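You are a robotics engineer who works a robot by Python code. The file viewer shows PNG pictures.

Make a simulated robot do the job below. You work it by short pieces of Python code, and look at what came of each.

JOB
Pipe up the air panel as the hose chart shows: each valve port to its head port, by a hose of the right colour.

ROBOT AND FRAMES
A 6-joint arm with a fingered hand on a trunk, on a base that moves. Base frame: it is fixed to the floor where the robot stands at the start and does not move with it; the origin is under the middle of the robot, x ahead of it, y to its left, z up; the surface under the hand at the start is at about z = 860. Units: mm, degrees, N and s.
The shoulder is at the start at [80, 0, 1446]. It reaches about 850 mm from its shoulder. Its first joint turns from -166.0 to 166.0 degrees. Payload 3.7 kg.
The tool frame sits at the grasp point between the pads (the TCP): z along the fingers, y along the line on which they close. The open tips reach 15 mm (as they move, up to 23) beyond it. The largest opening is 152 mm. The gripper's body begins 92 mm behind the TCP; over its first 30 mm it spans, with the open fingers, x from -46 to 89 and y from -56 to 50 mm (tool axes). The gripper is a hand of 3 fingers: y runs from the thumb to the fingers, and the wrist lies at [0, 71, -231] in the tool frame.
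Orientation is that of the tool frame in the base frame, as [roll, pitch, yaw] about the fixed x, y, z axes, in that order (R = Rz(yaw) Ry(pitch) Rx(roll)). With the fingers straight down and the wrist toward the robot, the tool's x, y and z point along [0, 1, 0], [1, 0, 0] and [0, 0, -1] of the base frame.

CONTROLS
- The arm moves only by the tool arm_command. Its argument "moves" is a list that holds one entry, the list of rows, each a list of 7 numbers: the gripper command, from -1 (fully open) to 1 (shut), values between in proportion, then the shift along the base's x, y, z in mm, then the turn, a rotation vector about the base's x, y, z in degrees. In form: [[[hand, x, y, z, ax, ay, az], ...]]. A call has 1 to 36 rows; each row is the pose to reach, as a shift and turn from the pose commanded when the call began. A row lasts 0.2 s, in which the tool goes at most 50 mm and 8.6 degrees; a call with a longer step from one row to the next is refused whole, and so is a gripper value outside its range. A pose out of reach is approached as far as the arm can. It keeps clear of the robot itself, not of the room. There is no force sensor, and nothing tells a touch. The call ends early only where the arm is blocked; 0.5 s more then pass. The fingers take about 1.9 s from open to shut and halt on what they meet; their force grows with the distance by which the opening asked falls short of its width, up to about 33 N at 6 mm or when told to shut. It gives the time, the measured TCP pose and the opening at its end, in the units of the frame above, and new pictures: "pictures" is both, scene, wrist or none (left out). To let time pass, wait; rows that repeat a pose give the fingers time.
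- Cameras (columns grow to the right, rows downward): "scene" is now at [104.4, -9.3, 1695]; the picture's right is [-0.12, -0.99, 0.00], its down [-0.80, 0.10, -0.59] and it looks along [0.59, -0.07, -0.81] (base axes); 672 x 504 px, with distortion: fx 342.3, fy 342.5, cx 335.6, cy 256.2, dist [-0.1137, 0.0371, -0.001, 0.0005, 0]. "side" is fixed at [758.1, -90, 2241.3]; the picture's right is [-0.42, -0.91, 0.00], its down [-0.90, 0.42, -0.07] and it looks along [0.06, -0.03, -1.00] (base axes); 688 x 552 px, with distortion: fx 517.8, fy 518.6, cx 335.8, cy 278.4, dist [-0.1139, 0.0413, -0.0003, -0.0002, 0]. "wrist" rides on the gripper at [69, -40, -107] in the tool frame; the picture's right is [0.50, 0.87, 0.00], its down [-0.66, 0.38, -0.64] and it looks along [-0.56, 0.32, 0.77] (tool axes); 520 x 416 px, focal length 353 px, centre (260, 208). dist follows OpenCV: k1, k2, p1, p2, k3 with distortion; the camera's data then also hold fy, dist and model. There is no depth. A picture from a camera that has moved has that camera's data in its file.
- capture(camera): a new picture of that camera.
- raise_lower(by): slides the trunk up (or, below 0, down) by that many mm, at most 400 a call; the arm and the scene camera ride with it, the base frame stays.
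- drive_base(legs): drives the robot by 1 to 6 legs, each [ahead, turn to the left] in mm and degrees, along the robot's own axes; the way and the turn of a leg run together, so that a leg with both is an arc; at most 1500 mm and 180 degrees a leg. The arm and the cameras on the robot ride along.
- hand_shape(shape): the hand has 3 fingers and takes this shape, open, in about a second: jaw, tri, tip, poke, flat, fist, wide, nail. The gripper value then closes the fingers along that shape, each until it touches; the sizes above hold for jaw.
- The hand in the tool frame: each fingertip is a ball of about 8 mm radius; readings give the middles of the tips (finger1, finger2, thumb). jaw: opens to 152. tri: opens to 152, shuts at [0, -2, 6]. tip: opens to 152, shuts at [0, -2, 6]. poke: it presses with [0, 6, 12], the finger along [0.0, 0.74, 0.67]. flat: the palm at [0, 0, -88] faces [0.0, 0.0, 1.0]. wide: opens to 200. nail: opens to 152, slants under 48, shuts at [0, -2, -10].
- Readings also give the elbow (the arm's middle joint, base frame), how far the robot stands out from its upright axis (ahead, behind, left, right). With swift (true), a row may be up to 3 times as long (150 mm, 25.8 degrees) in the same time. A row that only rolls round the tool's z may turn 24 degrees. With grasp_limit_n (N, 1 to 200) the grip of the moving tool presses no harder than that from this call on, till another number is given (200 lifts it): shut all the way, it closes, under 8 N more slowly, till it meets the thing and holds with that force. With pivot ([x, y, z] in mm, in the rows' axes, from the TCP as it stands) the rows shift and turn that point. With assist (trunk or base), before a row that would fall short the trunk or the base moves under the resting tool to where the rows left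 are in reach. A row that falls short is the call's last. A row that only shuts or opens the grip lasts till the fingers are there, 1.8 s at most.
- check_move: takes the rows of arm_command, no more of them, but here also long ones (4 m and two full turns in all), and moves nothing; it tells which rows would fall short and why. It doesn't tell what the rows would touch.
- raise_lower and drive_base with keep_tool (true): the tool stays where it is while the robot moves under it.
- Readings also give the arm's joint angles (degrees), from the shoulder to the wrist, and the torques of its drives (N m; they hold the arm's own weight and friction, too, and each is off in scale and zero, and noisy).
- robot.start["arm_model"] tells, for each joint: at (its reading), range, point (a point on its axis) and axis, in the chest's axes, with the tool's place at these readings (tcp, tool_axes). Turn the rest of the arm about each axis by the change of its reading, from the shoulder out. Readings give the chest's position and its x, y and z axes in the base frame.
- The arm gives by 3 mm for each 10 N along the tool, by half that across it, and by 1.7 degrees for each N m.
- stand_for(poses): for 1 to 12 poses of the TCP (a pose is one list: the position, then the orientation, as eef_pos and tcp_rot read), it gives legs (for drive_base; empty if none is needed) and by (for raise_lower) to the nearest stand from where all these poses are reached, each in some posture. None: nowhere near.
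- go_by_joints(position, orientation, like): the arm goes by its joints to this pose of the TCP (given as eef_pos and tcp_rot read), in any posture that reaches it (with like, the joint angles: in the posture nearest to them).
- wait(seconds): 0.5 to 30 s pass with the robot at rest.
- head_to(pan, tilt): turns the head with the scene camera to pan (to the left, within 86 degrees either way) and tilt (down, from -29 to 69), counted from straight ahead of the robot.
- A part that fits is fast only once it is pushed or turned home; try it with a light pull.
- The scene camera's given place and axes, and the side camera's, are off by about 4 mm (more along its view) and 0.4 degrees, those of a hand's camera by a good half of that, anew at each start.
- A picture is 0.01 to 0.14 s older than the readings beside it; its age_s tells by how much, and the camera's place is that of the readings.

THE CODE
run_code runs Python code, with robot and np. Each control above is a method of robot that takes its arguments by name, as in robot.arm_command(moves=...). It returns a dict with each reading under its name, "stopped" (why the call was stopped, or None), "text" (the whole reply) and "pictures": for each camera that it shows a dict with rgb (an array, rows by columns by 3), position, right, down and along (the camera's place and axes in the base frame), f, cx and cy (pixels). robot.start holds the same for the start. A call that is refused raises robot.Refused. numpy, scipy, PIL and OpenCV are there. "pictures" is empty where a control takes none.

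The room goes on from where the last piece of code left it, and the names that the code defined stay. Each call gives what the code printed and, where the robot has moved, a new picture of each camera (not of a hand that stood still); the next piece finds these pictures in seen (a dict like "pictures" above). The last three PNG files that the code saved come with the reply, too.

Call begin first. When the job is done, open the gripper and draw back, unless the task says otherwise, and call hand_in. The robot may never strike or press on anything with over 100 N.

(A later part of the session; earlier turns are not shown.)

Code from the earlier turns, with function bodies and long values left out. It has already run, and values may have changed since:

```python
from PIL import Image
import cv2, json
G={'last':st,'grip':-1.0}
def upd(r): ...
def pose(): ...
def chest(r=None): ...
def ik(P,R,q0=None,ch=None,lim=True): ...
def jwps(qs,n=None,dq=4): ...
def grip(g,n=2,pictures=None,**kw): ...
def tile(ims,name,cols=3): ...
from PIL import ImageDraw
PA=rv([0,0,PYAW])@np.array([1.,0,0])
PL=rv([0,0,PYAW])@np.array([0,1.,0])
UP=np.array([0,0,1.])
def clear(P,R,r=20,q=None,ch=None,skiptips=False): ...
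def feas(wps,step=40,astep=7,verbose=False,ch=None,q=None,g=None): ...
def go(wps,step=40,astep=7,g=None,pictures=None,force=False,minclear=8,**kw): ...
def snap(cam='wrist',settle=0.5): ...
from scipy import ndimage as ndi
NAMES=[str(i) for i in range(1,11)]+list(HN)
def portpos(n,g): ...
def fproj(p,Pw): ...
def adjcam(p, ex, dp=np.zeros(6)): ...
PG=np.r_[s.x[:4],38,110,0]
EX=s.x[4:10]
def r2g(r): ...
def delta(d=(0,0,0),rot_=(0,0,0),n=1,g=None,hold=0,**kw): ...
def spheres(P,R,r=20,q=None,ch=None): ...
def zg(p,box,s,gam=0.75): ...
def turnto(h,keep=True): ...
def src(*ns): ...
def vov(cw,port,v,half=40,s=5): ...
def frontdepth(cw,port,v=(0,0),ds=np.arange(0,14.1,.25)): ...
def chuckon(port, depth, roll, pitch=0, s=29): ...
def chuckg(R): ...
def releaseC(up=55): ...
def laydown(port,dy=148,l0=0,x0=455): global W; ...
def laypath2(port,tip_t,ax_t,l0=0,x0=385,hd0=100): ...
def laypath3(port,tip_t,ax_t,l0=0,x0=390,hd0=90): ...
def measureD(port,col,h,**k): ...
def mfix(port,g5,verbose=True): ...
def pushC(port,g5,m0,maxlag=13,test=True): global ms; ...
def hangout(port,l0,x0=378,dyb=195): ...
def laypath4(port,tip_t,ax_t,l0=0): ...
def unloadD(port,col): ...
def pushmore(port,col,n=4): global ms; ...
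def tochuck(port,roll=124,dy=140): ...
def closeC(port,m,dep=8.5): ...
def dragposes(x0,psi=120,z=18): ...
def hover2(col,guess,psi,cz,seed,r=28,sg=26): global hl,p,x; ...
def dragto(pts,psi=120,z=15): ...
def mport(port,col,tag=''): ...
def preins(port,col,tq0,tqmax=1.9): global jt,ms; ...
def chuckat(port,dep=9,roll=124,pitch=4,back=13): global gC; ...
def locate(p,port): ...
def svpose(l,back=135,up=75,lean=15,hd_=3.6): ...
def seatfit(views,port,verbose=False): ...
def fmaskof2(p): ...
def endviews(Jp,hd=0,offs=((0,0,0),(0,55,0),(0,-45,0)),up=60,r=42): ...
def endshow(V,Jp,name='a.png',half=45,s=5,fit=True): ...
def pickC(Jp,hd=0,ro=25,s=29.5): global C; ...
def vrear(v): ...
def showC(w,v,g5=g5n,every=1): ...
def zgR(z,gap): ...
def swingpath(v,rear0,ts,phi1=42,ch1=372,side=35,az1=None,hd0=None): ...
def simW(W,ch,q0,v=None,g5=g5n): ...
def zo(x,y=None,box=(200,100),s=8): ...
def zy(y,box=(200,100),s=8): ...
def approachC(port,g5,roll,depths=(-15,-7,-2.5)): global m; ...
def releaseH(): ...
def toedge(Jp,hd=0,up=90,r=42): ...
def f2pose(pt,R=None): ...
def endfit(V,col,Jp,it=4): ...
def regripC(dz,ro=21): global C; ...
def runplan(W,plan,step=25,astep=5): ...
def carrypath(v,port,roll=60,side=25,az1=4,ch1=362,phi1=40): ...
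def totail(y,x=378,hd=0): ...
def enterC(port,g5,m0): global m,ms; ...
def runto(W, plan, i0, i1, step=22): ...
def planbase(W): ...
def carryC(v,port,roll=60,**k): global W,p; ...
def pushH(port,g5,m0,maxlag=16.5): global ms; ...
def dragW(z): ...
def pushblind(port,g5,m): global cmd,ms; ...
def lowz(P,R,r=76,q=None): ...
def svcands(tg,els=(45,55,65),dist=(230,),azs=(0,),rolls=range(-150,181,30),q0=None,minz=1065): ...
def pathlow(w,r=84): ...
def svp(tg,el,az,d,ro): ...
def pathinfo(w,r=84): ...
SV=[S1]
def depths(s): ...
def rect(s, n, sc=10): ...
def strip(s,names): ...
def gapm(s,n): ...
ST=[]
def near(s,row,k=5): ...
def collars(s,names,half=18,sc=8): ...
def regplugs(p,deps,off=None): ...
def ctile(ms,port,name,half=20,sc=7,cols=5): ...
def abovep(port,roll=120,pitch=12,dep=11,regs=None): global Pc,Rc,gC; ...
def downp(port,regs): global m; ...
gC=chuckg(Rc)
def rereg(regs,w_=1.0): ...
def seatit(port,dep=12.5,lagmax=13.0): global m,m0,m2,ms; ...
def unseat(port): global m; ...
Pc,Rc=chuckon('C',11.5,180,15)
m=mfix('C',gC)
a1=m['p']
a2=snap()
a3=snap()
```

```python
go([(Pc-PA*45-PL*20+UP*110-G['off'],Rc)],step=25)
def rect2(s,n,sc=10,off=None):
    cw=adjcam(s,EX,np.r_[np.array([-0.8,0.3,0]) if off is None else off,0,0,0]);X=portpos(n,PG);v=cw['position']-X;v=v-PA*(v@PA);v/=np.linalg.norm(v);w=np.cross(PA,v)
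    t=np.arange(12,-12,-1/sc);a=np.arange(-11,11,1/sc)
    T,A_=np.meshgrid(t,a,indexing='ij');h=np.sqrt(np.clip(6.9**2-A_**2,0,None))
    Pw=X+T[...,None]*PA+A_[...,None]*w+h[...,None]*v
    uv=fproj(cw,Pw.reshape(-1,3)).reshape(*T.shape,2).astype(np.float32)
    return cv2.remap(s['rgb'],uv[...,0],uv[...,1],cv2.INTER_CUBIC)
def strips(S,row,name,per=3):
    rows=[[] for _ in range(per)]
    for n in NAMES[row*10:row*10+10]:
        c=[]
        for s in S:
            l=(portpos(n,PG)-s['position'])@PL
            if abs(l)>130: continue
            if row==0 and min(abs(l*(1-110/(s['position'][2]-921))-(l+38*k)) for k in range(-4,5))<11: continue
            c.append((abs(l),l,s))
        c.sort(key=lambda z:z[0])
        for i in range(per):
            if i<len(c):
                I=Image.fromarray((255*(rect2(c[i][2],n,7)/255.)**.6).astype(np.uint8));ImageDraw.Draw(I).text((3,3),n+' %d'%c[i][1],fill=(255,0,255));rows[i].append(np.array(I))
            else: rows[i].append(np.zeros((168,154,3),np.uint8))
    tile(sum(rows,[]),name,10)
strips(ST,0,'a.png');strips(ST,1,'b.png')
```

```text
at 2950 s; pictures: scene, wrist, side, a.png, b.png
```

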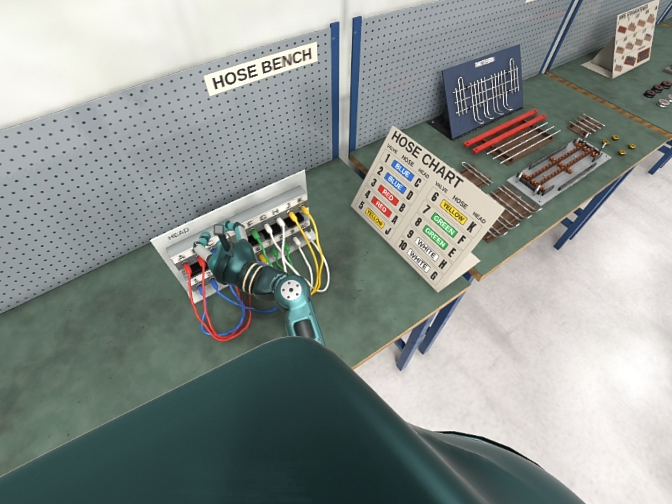

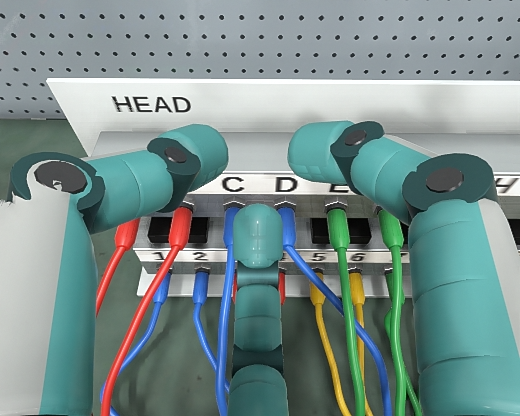

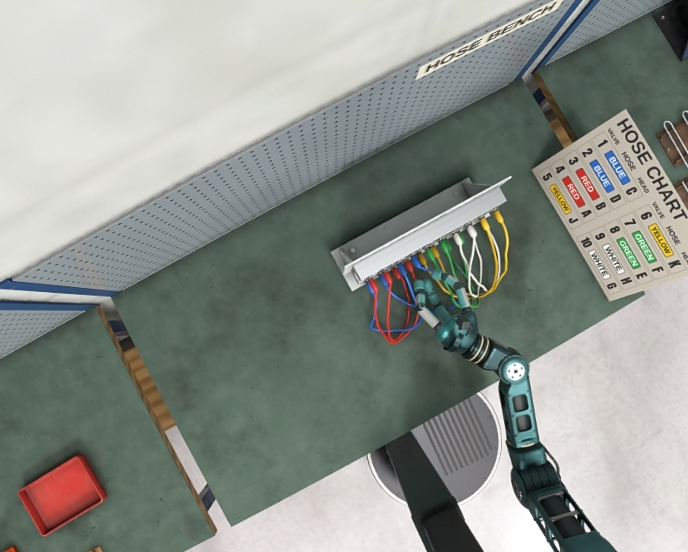

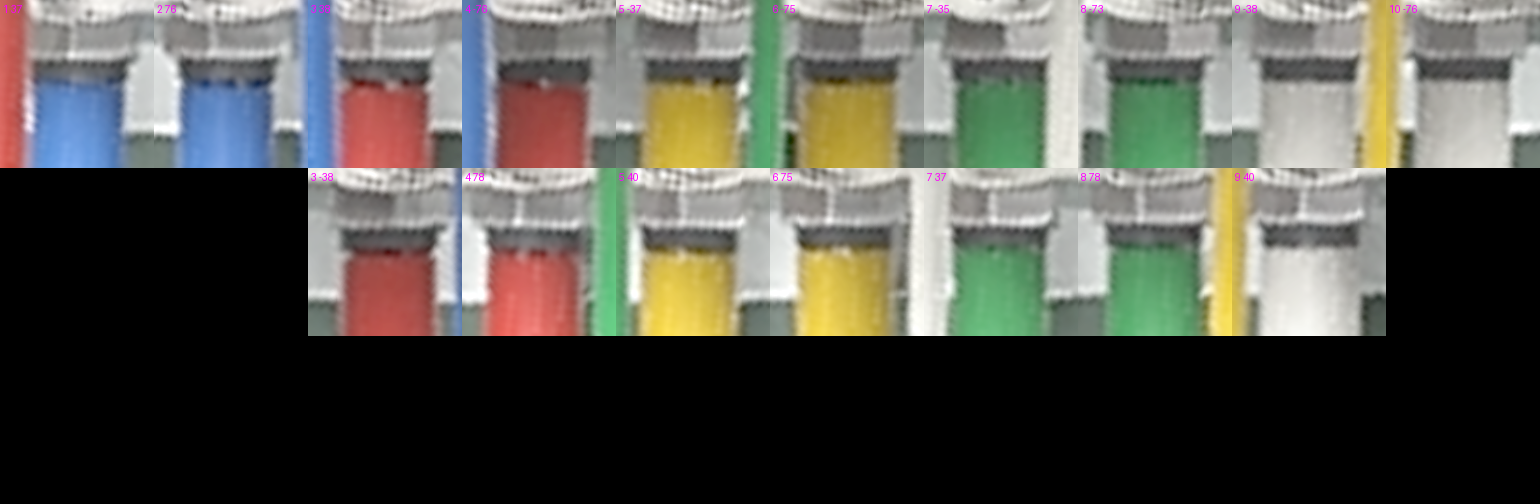

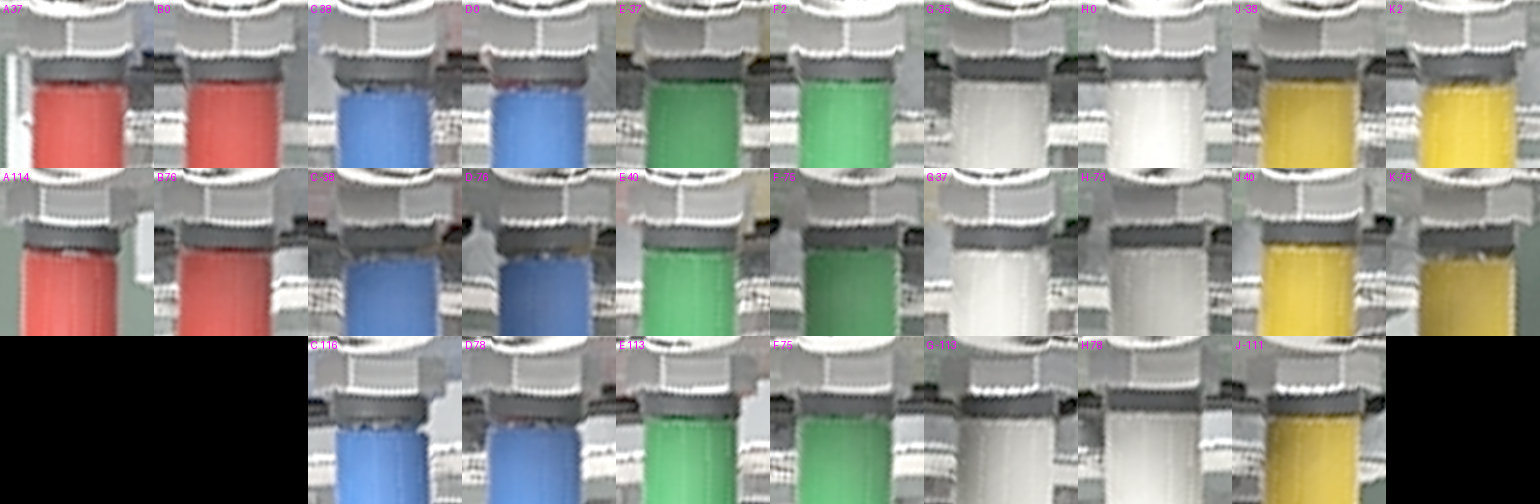

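```python
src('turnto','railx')
G['ref']=None
delta(-PA*20+UP*20,n=2);turnto(-86.4,False)
r=upd(robot.drive_base(legs=[[-75,0]]));print(G['last']['robot x, y, heading'],pose()[0])
grip(r2g(22),1)
P,R=svp(portpos('A',PG)-PA*8,86,0,240,36);q0=np.array(G['last']['joint angles'],float);q,e=ik(P,R,[-72,50,0,46,70,-92,50],chest());print(q0,q,e,clear(P,R,84,q),lowz(P,R,84,q))
for d1,d3 in ((0,0),(3,8),(5,15)):
    qm=(q0+q)/2;qm[1]+=d1;qm[3]+=d3
    w2=jwps([qm,q],dq=5);w2[-1]=(P,R);print(d1,d3,feas(w2,45,8),pathlow(w2,22))
```

```text
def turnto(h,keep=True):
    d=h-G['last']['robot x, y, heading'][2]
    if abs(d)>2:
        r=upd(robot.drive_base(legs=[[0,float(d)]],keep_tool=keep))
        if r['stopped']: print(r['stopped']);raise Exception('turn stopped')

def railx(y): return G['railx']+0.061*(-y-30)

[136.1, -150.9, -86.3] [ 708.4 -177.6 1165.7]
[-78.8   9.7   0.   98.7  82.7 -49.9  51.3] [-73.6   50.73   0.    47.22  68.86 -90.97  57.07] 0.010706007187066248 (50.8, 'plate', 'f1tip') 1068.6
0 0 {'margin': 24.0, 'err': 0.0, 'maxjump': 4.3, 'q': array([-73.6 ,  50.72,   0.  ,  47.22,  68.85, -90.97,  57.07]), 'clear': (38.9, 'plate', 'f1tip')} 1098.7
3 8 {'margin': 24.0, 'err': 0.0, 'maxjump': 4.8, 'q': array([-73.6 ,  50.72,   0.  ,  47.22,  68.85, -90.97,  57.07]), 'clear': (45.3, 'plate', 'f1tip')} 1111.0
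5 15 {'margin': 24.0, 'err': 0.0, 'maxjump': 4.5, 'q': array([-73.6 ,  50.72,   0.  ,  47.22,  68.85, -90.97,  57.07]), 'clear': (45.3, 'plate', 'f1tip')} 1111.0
at 2955 s; pictures: scene, wrist, side
```

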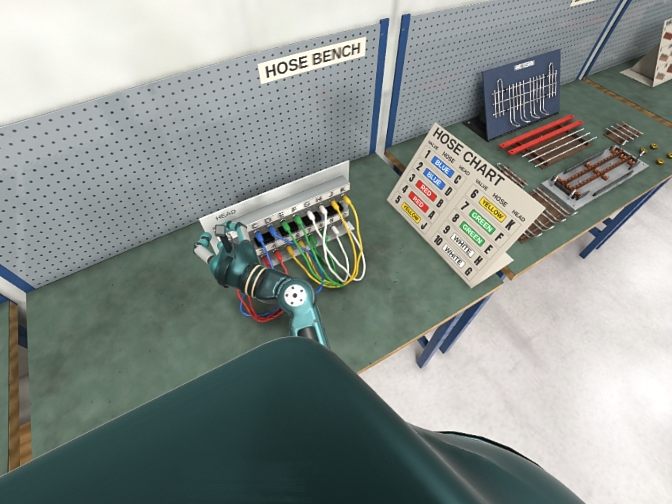

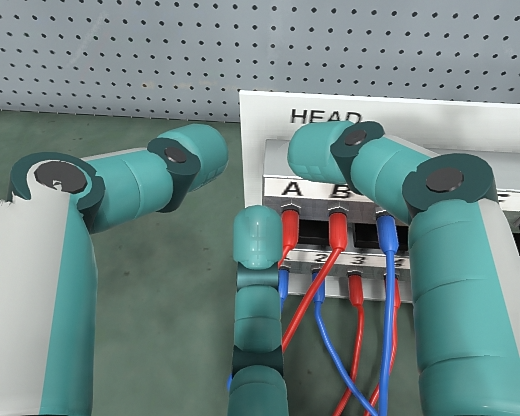

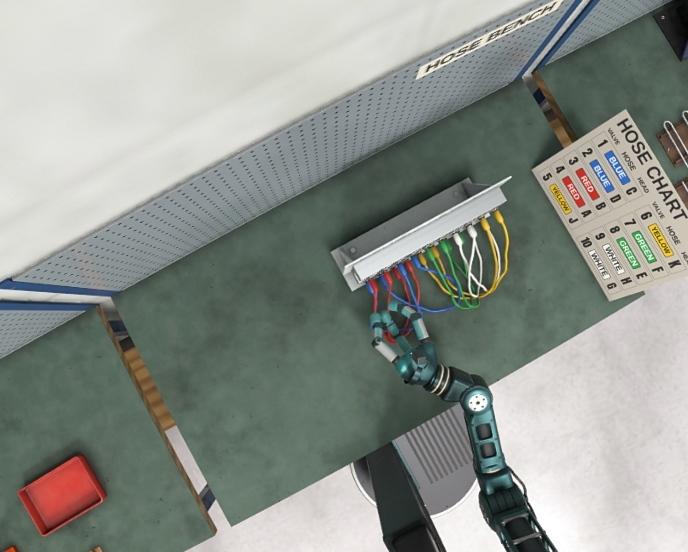

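```python
P=P+PL*19;q,e=ik(P,R,q,chest());qm=(q0+q)/2;qm[1]+=3;qm[3]+=8
w2=jwps([qm,q],dq=5);w2[-1]=(P,R);cl=[clear(P,R,r_,q)[0] for r_ in (22,40,60,84)];print(cl)
assert min(cl)>30
go(w2,step=45,astep=8,minclear=30);grip(-1,3)
def topsurvey(n=11,step=38):
    S=[snap()]
    for k in range(n-1):
        r=upd(robot.drive_base(legs=[[step,0]]))
        if r['stopped']: print(r['stopped']);break
        S.append(snap());c_=clear(*pose(),84,np.array(G['last']['joint angles']))
        if c_[0]<30: print(c_);break
    print([round(float((s['position']-portpos('A',PG))@PL)) for s in S],G['last']['robot x, y, heading']);return S
ST2=topsurvey()
strips(ST2,0,'a.png');strips(ST2,1,'b.png')
```

```text
[45.3, 41.3, 42.6, 50.8]
[20, -18, -57, -93, -133, -171, -210, -249, -287, -325, -363] [159.8, -530.1, -86.3]
at 2980 s; pictures: scene, wrist, side, a.png, b.png
```

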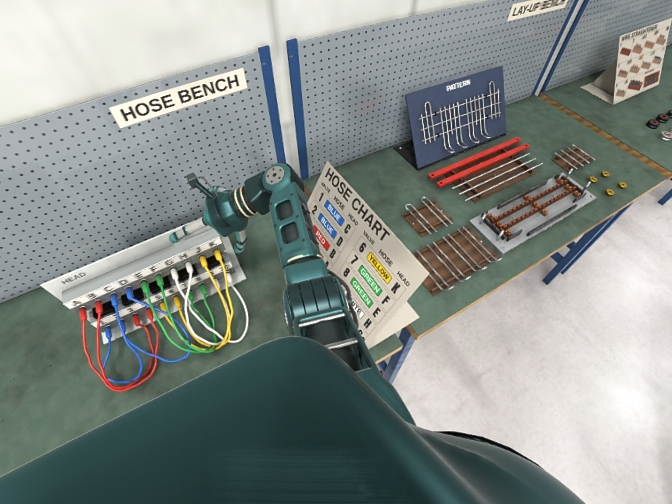

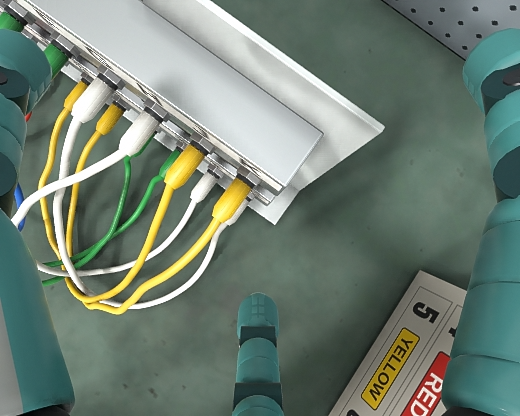

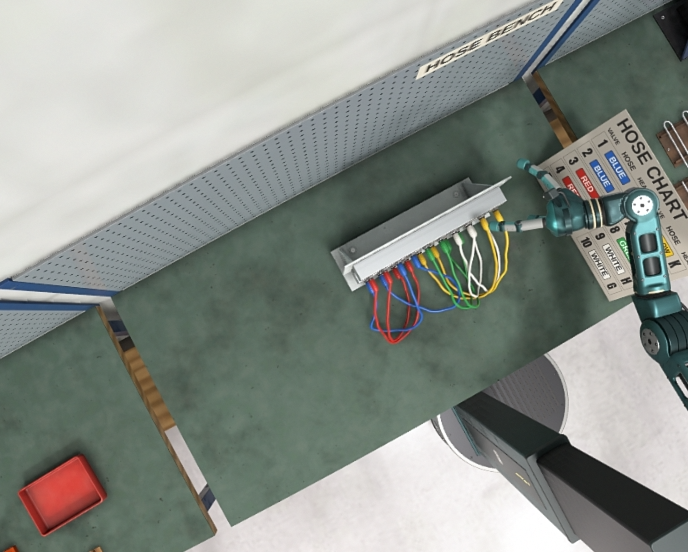

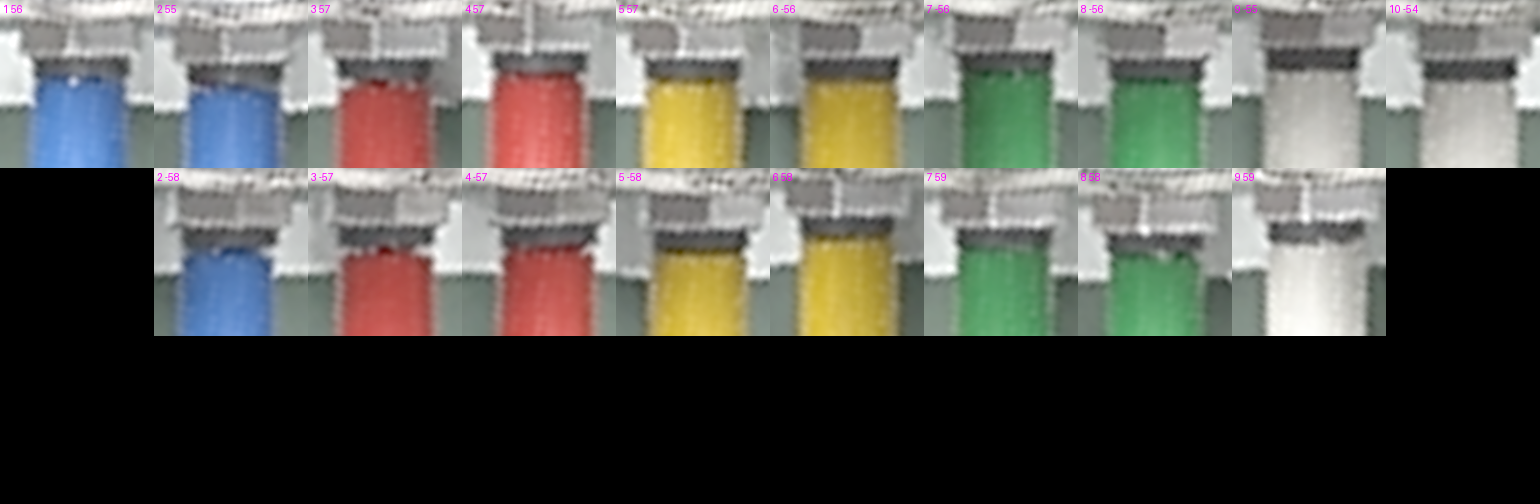

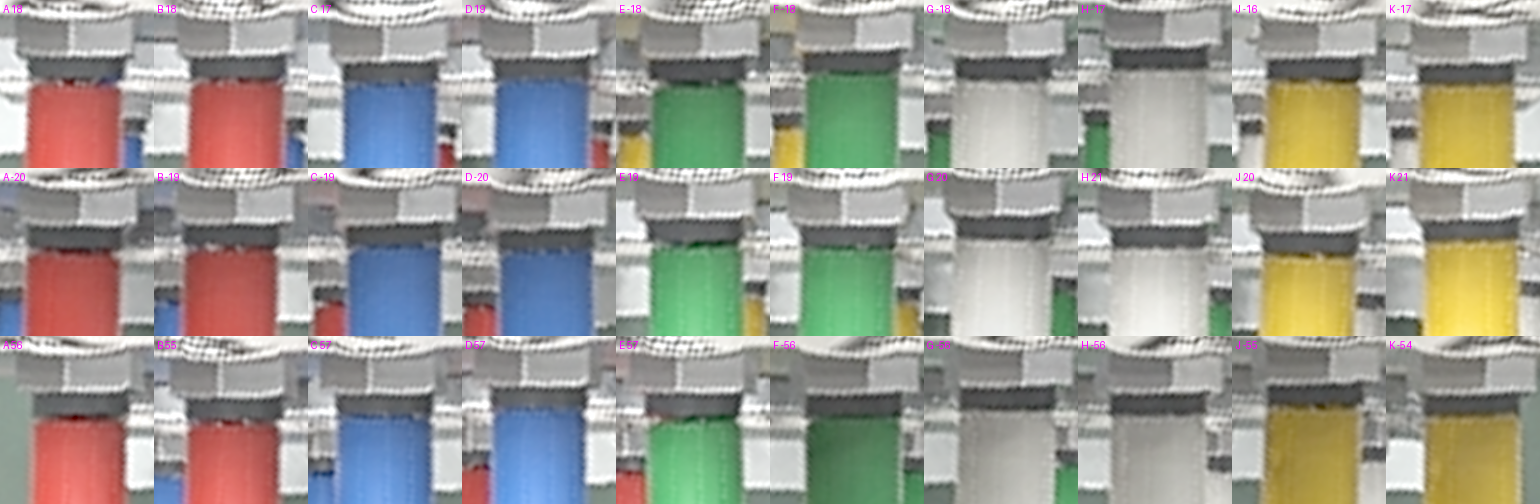

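```python
def gap2(s,n):
    I=rect2(s,n,10).astype(float)/255;I=I**2.2
    lum=I[:,110-50:110+50].mean((1,2));g=np.gradient(ndi.gaussian_filter1d(lum**(1/2.2),3))
    i0=60+int(g[60:105].argmin())     # nut -> dark collar
    pr=I[:,110-45:110+45].mean(1);col=pr[i0+12:i0+20].mean(0);body=pr[i0+70:i0+90].mean(0);u=body-col
    if np.ptp(body)/body.max()>0.35: w=u-u.mean();f=(pr-col)@w/(u@w)
    else: f=(pr-col)@u/(u@u)
    j=i0+18+int(np.argmax(f[i0+18:]>0.5));return (j-i0)/10
def gaps(S):
    out={}
    for k,n in enumerate(NAMES):
        v=[]
        for s in S:
            l=(portpos(n,PG)-s['position'])@PL
            if abs(l)>85: continue
            if k<10 and min(abs(l*(1-110/(s['position'][2]-921))-(l+38*j)) for j in range(-4,5))<11: continue
            v.append(gap2(s,n))
        out[n]=(round(float(np.median(v)),2),len(v),round(float(np.ptp(v)),1)) if v else None
    return out
print('before',gaps(ST));print('after',gaps(ST2))
```

```text
before {'1': (4.3, 1, 0.0), '2': (4.6, 1, 0.0), '3': (4.55, 2, 0.1), '4': (4.55, 2, 0.1), '5': (4.15, 2, 0.1), '6': (4.05, 2, 0.1), '7': (4.0, 2, 0.2), '8': (4.25, 2, 0.1), '9': (3.85, 2, 0.1), '10': (3.7, 1, 0.0), 'A': (4.8, 1, 0.0), 'B': (4.35, 2, 0.1), 'C': (5.6, 2, 0.0), 'D': (5.4, 3, 0.2), 'E': (4.25, 2, 0.1), 'F': (4.0, 3, 0.2), 'G': (3.95, 2, 0.1), 'H': (3.7, 3, 0.0), 'J': (4.05, 2, 0.1), 'K': (5.1, 2, 0.2)}
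after {'1': (4.2, 1, 0.0), '2': (4.55, 2, 0.1), '3': (4.5, 2, 0.2), '4': (4.35, 2, 0.1), '5': (4.05, 2, 0.1), '6': (4.05, 2, 0.1), '7': (3.85, 2, 0.1), '8': (4.1, 2, 0.0), '9': (3.7, 2, 0.2), '10': (3.5, 1, 0.0), 'A': (4.6, 3, 0.0), 'B': (4.35, 4, 0.2), 'C': (3.95, 4, 0.3), 'D': (3.95, 4, 0.4), 'E': (4.65, 4, 0.2), 'F': (3.95, 4, 0.4), 'G': (3.8, 4, 0.2), 'H': (3.6, 4, 0.2), 'J': (4.0, 4, 0.3), 'K': (3.7, 3, 0.2)}
at 2980 s; pictures: none, as the robot has not moved
```

```python
r=upd(robot.drive_base(legs=[[-255,0]]));print(G['last']['robot x, y, heading'],clear(*pose(),84,np.array(G['last']['joint angles'])))
grip(r2g(21),3)
Pc,Rc=chuckon('E',11.8,180,15);gC=chuckg(Rc);G['ref']=None
Pp=Pc-PA*40+UP*105-PL*18;q0=np.array(G['last']['joint angles'],float);q,e=ik(Pp,Rc,[-78,14,0,86,90,-50,40],chest())
qm=(q0+q)/2;qm[1]+=3;qm[3]+=8;w2=jwps([qm,q],dq=5);w2[-1]=(Pp,Rc);print(feas(w2,45,8),pathlow(w2,22))
assert pathlow(w2,22)>1060
go(w2,step=45,astep=8,minclear=30);go([(Pc-PA*30+UP*72-PL*18-G['off'],Rc)],step=20)
p=snap();d,s_=regplugs(p,{'E':11.2,'F':12});print(d,s_)
print(feas([(Pc,Rc),(Pc+PA*20,Rc)],30,7))
Image.fromarray(zg(p,(0,0,520,416),2)).save('a.png')
```

```text
[140.6, -279.1, -86.3] (51.1, 'plate', 'f1tip')
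{'margin': 28.4, 'err': 0.0, 'maxjump': 4.4, 'q': array([-72.45,  13.31,   0.  ,  88.02,  89.17, -51.14,  42.05]), 'clear': (48.2, 'plate', 'f1tip')} 1091.4
[-1.2   0.83 -2.3 ] 12.7
{'margin': 34.7, 'err': 0.0, 'maxjump': 12.9, 'q': array([-77.15,  30.24,   0.  ,  36.7 , 116.99, -54.48,  -1.72]), 'clear': (-6.6, 'headfit', 'f1tip')}
at 2990 s; pictures: scene, wrist, side, a.png
```

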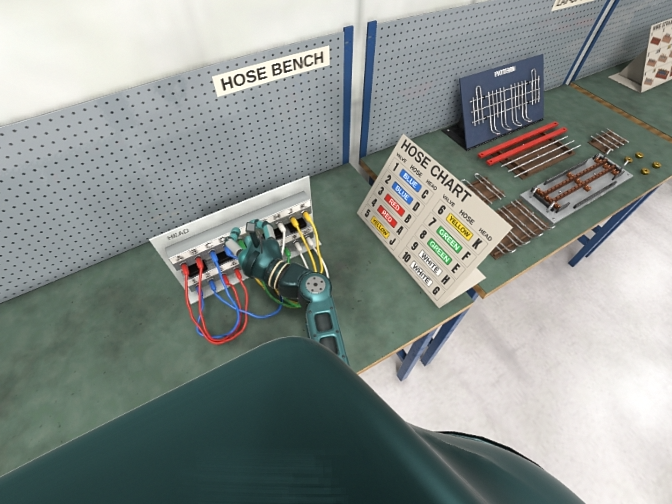

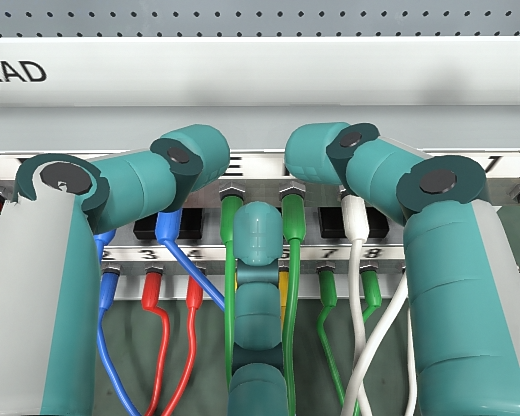

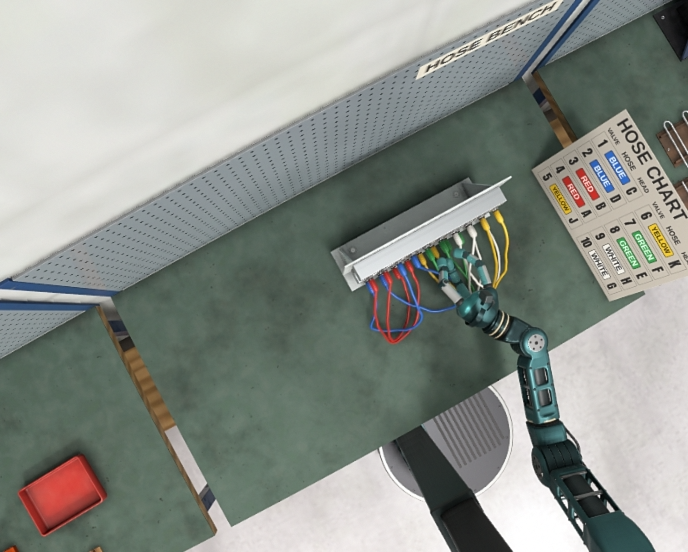

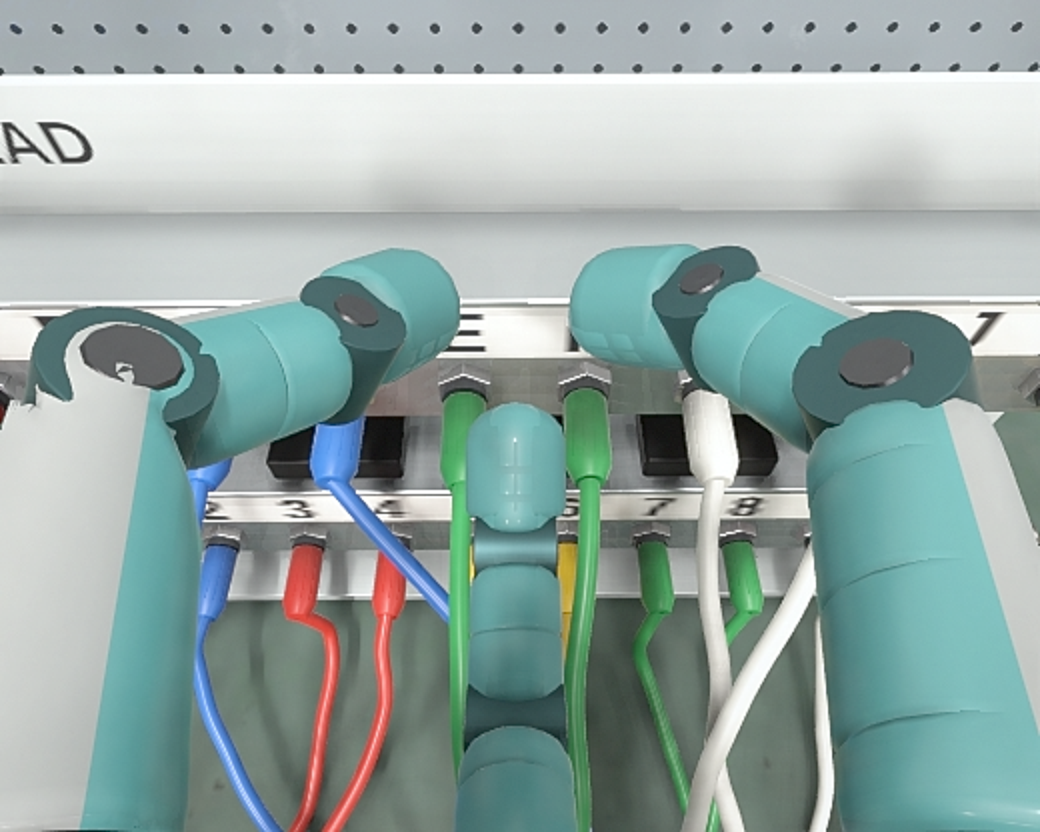

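```python
def carve(views,X,col):
    s=np.zeros(len(X))
    for v in views:
        cw=adjcam(v,EX,np.r_[G['off'],0,0,0]);uv=fproj(cw,X);im=v['rgb'].astype(float)
        mk=((im[...,2]>im[...,1]*1.25)&(im[...,2]>im[...,0]*1.5)) if col=='b' else ((im[...,1]>im[...,2]*1.35)&(im[...,1]>im[...,0]*1.5))
        s+=ndi.map_coordinates(ndi.uniform_filter(mk.astype(float),2),uv.T[::-1],order=1)
    return s
st,zz=np.meshgrid(np.arange(30,200,2.),np.arange(-130,10,2.));st=st.ravel();zz=zz.ravel()
for l in (-15,-28,-38,-48,-58,-70):
    X=portpos('D',PG)+PL*l-st[:,None]*PA+zz[:,None]*UP;s=carve(ST2[1:8]+[p,p,SV[2],SV[3]],X,'b');i=s.argmax();print(l,st[i],zz[i],s[i].round(1))
X,rad,names=spheres(Pc,Rc,21);print([(n,np.round([-(x-portpos('E',PG))@PA,(x-portpos('E',PG))@PL,x[2]-1031.6]).tolist(),r_) for x,r_,n in zip(X,rad,names) if n.startswith('f2') or n=='palm'])
```

```text
-15 40.0 -18.0 11.0
-28 54.0 -22.0 10.7
-38 62.0 -30.0 7.2
-48 70.0 -38.0 6.6
-58 82.0 -40.0 6.0
-70 102.0 -60.0 5.5
[('f2tip', [22.0, 0.0, -20.0], np.float64(8.0)), ('f2', [45.0, 0.0, -26.0], np.float64(9.5)), ('f2', [59.0, 0.0, -30.0], np.float64(10.0)), ('f2', [74.0, 0.0, -34.0], np.float64(11.0)), ('f2', [97.0, 0.0, -20.0], np.float64(11.0)), ('f2', [120.0, 0.0, -6.0], np.float64(11.0)), ('palm', [136.0, 0.0, 32.0], np.float64(48.0))]
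at 2990 s; pictures: none, as the robot has not moved
```

```python
G['off']=0.6*d+0.4*G['off']
Pc,Rc=chuckon('E',11.8,180,21);gC=chuckg(Rc)
print(feas([(Pc,Rc),(Pc+PA*20,Rc)],30,7))
go([(Pc-PA*22+UP*55-PL*19-G['off'],Rc)],step=14,astep=4);print(G['last']['joint torques'])
go([(Pc-PA*21+UP*25-PL*19-G['off'],Rc)],step=10);print(G['last']['joint torques']);a0=snap()
go([(Pc-PA*20+UP*3-PL*17-G['off'],Rc)],step=7);print(G['last']['joint torques']);a1=snap()
tile([zg(k,(100,40,420,416),2) for k in (a0,a1)],'a.png',2)
```

```text
{'margin': 45.4, 'err': 0.0, 'maxjump': 8.9, 'q': array([-77.27,  27.64,   0.  ,  47.43, 105.56, -48.85,  14.65]), 'clear': (-7.0, 'headfit', 'f1tip')}
[-0.71, 10.6, 1.19, 3.78, 0.63, 0.34, 0.11]
[-1.19, 11.32, 1.42, 3.37, 0.88, 0.31, 0.02]
[-0.88, 10.4, 1.61, 3.84, 0.74, 0.09, 0.18]
at 2994 s; pictures: scene, wrist, side, a.png
```

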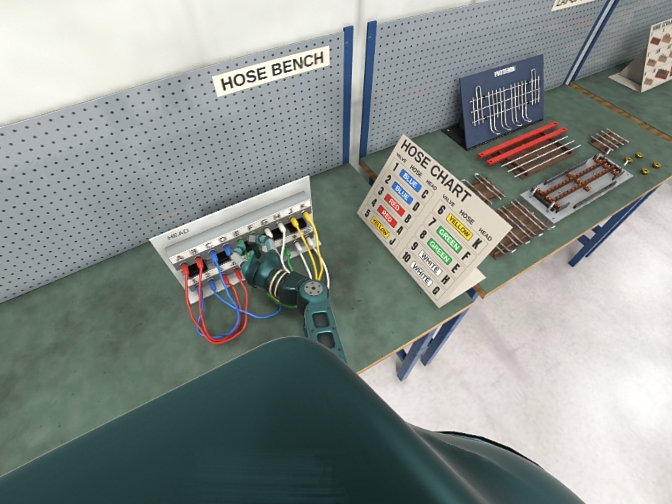

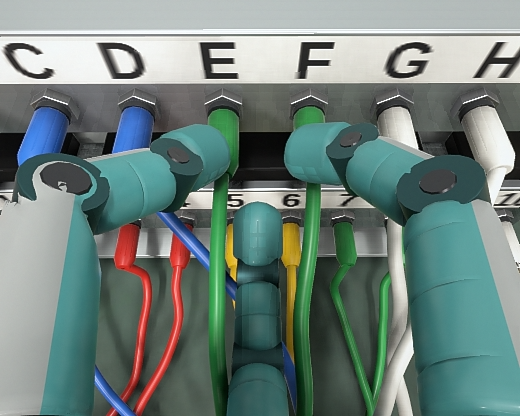

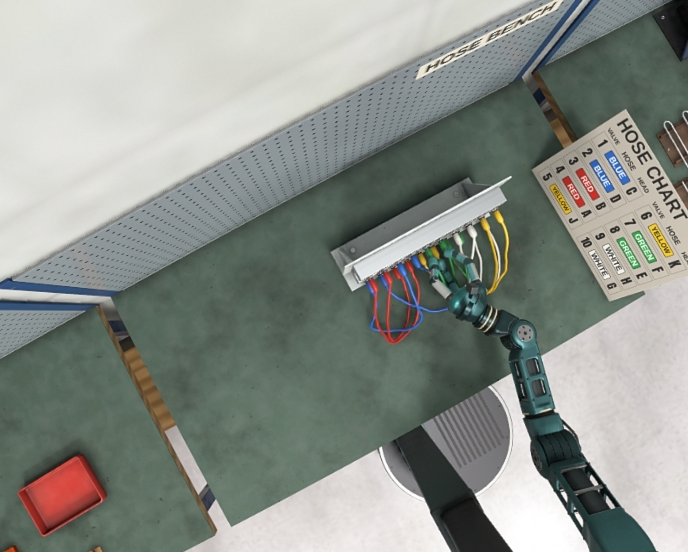

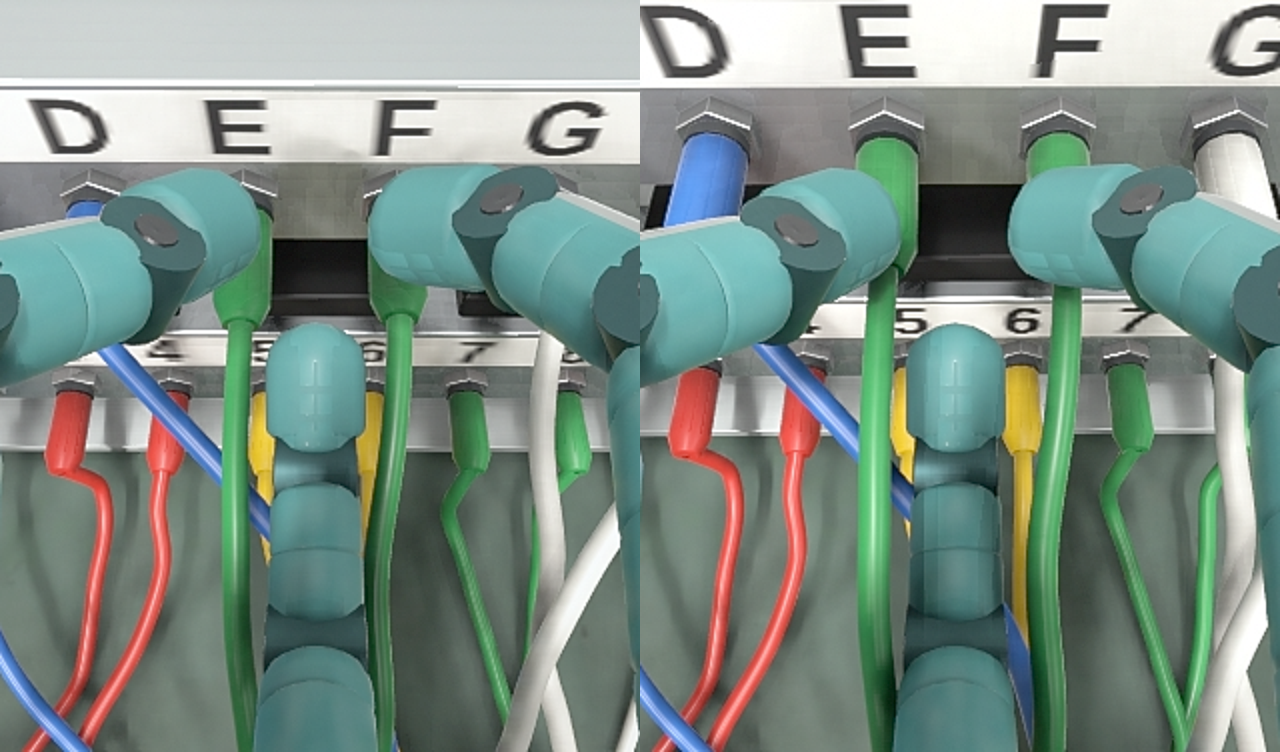

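```python
go([(Pc-PA*16-PL*7-G['off'],Rc),(Pc-PA*8-G['off'],Rc)],step=5);rereg({'E':11.2});m=mfix('E',gC);print(frontdepth(m['cw'],'E'))
Image.fromarray(zg(m['p'],(100,40,420,416),3)).save('a.png')
```

```text
reg [-3.7  1.1 -0.2] 18.7
d,l,u [ 0.1 -0.2  3.7] ang [-0.3 -0. ] ['lab0.99'] off [-3.7  1.1 -0.1  0.   0.   0. ] tq [-1.52, 11.14, 1.23, 3.6]
(11.25, 53.7)
at 2996 s; pictures: scene, wrist, side, a.png
```

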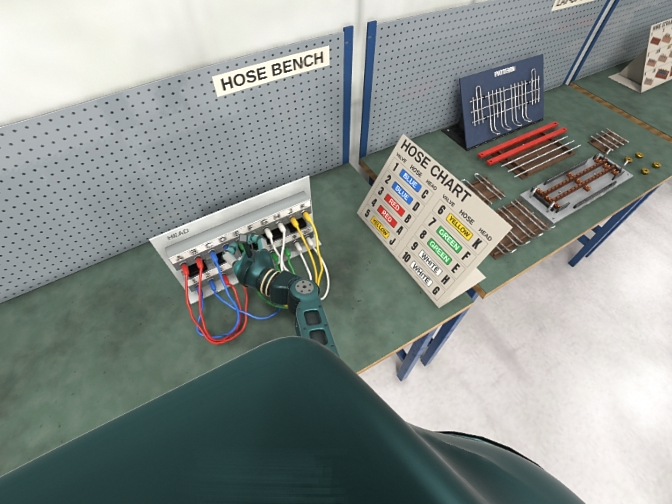

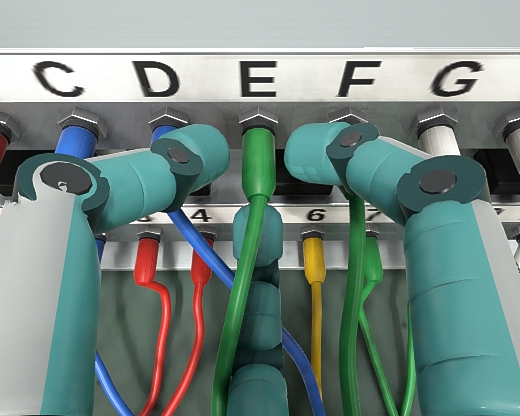

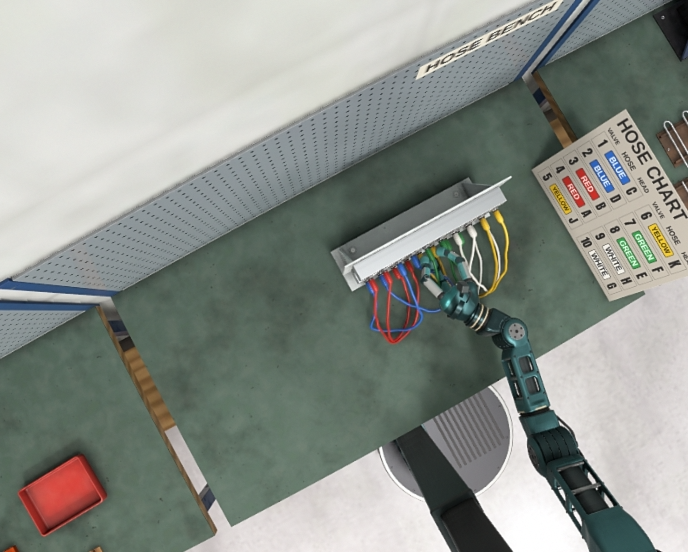

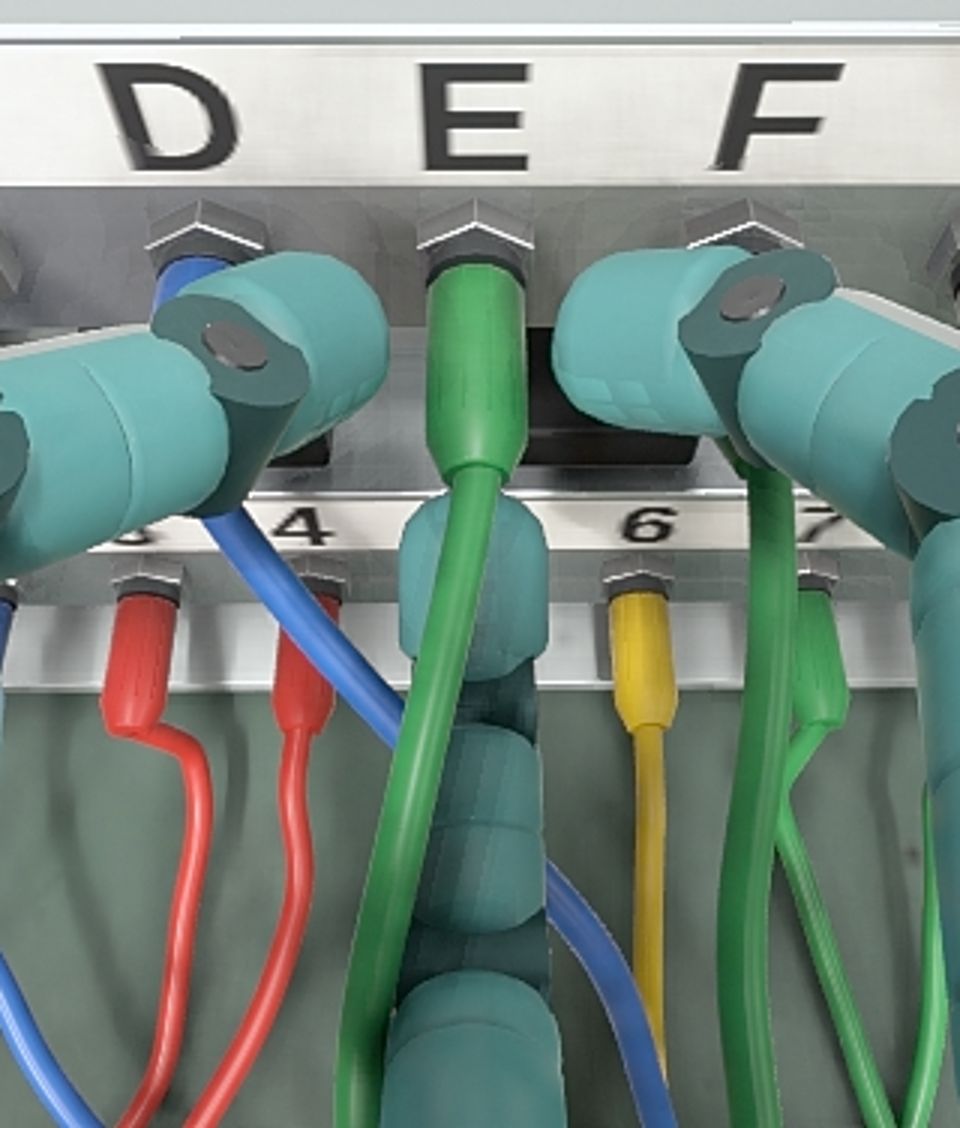

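```python
G['off']=np.array([-1.5,0.9,-1.8])
for regs in ({'E':11.2,'3':11.5,'6':11.6,'7':12},{'E':11.2,'6':11.6},{'E':11.2,'3':11.5,'4':11.6,'6':11.6,'C':12,'G':11.8}): print(regplugs(m['p'],regs))
cw=adjcam(m['p'],EX,np.r_[regplugs(m['p'],{'E':11.2,'3':11.5,'6':11.6,'7':12})[0],0,0,0])
tile([vov(cw,n,[dp,0,0],half=40,s=4) for n,dp in (('E',11.2),('C',12),('G',12),('3',11.5),('6',11.6))],'a.png',5)
```

```text
(array([-2.14,  1.28, -0.92]), np.float64(12.9))
(array([-2.21,  1.08, -1.48]), np.float64(20.6))
(array([-1.21,  0.57, -2.94]), np.float64(12.5))
at 2996 s; pictures: a.png
```

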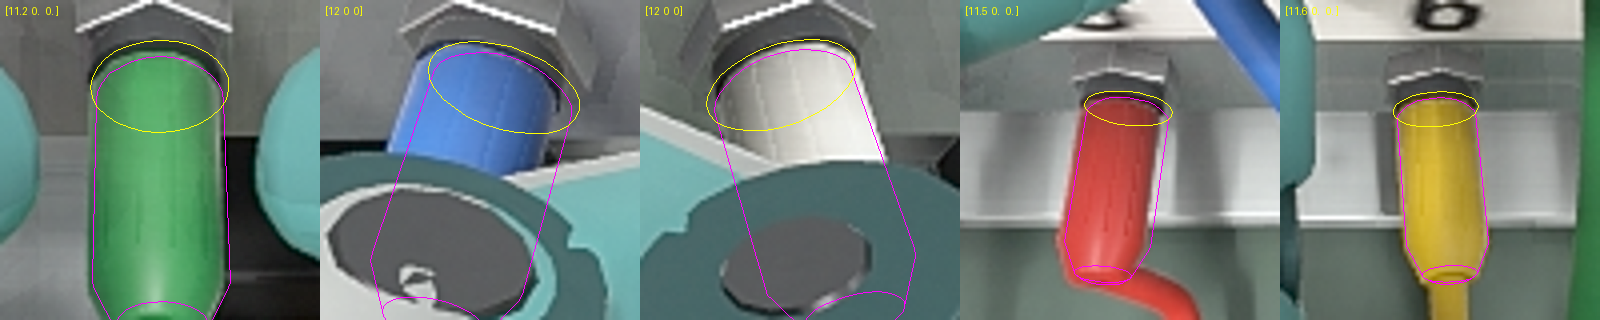

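```python
G['off']=np.array([-1.3,0.6,-2.7]);G['ref']=adjcam(m['p'],EX,np.r_[G['off'],0,0,0]);G['fmask']=None
m=mfix('E',gC);seatit('E',dep=13.0,lagmax=11.5)
```

```text
d,l,u [ 2.6 -0.8  1.1] ang [-0.3 -0. ] ['lab0.98'] off [-1.3  0.6 -2.8  0.   0.   0. ] tq [-1.36, 11.29, 1.47, 3.65]
d,l,u [13.   0.1  0. ] ang [-0.2 -0.1] ['lab0.98'] off [-1.4  1.9 -1.7  0.   0.   0. ] tq [-0.98, 10.37, 0.98, 3.26]
[[11.4, 6.7, 7.2], [-12.7, 7.5, 7.8], [0.1, -11.0, 6.7]]
d,l,u [14.6  0.3 -0.7] ang [-0.2 -0.3] ['lab0.95'] off [-1.3  0.4 -2.3  0.   0.   0. ] tq [-0.74, 11.03, 1.52, 2.98]
[[10.5, 5.2, 5.4], [-11.6, 6.9, 7.2], [-0.2, -10.6, 6.3]]
cmd 15.5 d,l,u [14.8  0.3 -0.6] ang [-0.2 -0.3] 1 tq [-1.41, 12.68, 1.33, 3.38, 0.79, -0.01, 0.07] tips [5.4 7.2 6.3]
cmd 18.0 d,l,u [15.   0.5 -0.7] ang [-0.2 -0.2] 1 tq [-1.41, 13.21, 0.88, 2.95, 0.65, 0.3, 0.15] tips [6.5 6.6 6.3]
cmd 20.5 d,l,u [15.9  0.6 -1.1] ang [-0.3 -0.3] 1 tq [-1.49, 13.91, 0.89, 3.95, 0.67, 0.5, 0.03] tips [6.5 6.6 6.3]
cmd 23.0 d,l,u [16.4  0.5 -1. ] ang [-0.3 -0.3] 1 tq [-2.23, 15.82, 0.56, 3.93, 0.8, 0.51, -0.06] tips [6.5 6.6 6.3]
cmd 25.5 d,l,u [15.5  0.4  0.1] ang [-0.1 -0.4] 1 tq [-2.02, 18.07, 1.11, 4.84, 0.94, 0.64, -0.23] tips [6.5 6.6 6.3]
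cmd 28.0 d,l,u [15.9  0.5  0.3] ang [-0.2 -0.3] 1 tq [-3.29, 19.14, 0.78, 4.86, 1.11, 0.54, -0.26] tips [6.5 6.6 6.3]
[11.5, 12.75, 12.75, 12.75, 13.0, 13.25, 12.75, 13.0]
at 3008 s; pictures: scene, wrist, side, a.png
```

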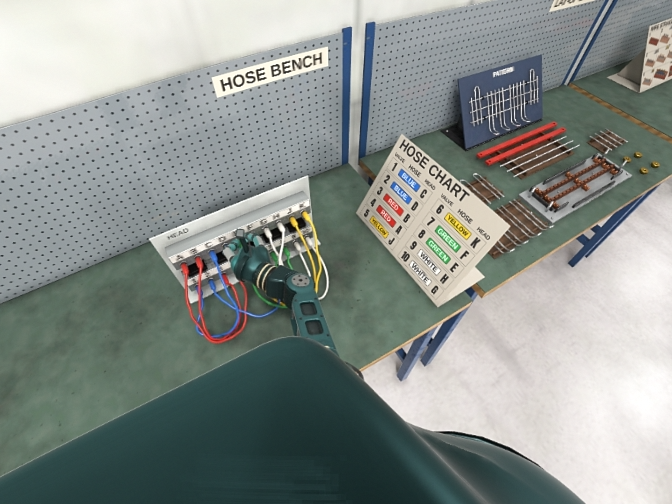

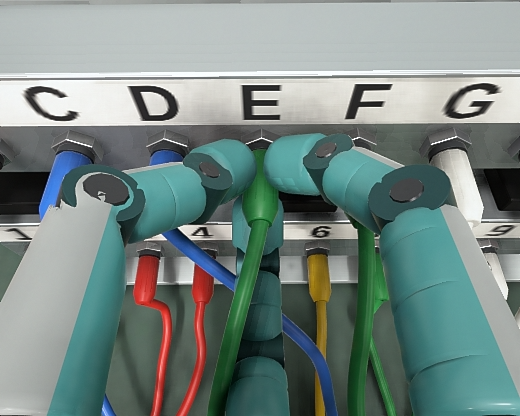

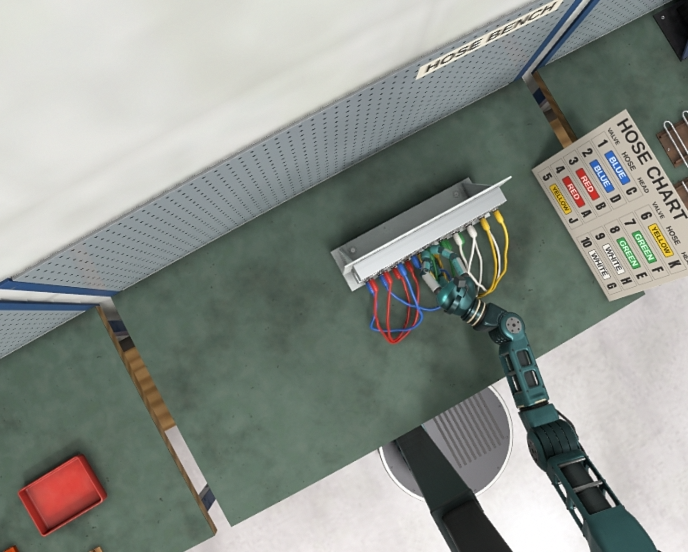

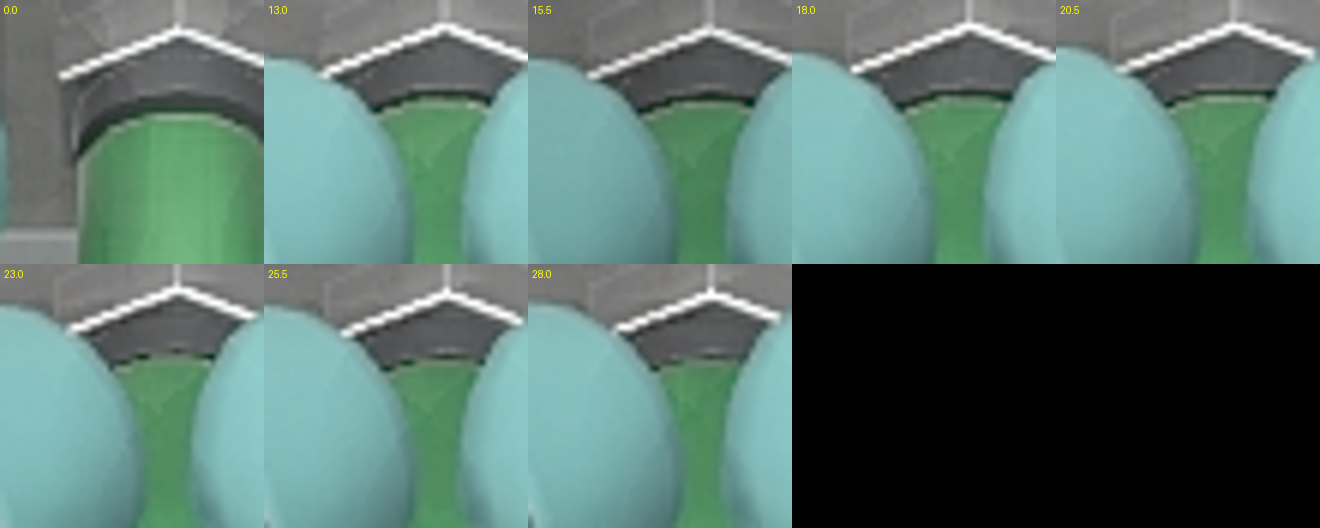

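```python
unseat('E');a1=m['p']
go([(Pc-PA*10-PL*1-G['off'],Rc),(Pc-PA*17-PL*8+UP*1-G['off'],Rc),(Pc-PA*21-PL*18+UP*4-G['off'],Rc)],step=6,minclear=0);a2=snap()
go([(Pc-PA*22-PL*19+UP*35-G['off'],Rc)],step=9);a3=snap();print(G['last']['joint torques'])
tile([zg(k,(100,40,420,416),2) for k in (a1,a2,a3)],'a.png',3)
```

```text
cmd 23.0 d,l,u [15.6  0.4  0.3] ang [-0.2 -0.3] 1 tq [-2.73, 15.33, 1.76, 4.74, 0.9, 0.28, -0.12] tips [6.5 6.6 6.3]
cmd 17.9 d,l,u [14.9  0.4  0.6] ang [-0.3 -0.2] 1 tq [-2.04, 13.13, 1.51, 3.75, 0.74, -0.06, 0.08] tips [6.5 6.6 6.3]
d,l,u [18.1  0.6 -0.2] ang [-0.3 -0.5] ['lab0.95'] off [-1.3  1.3 -1.8  0.   0.   0. ] tq [-1.42, 10.73, 0.61, 3.53]
(12.75, 55.7)
[-0.56, 11.23, 1.33, 3.54, 0.75, 0.31, 0.03]
at 3017 s; pictures: scene, wrist, side, a.png
```

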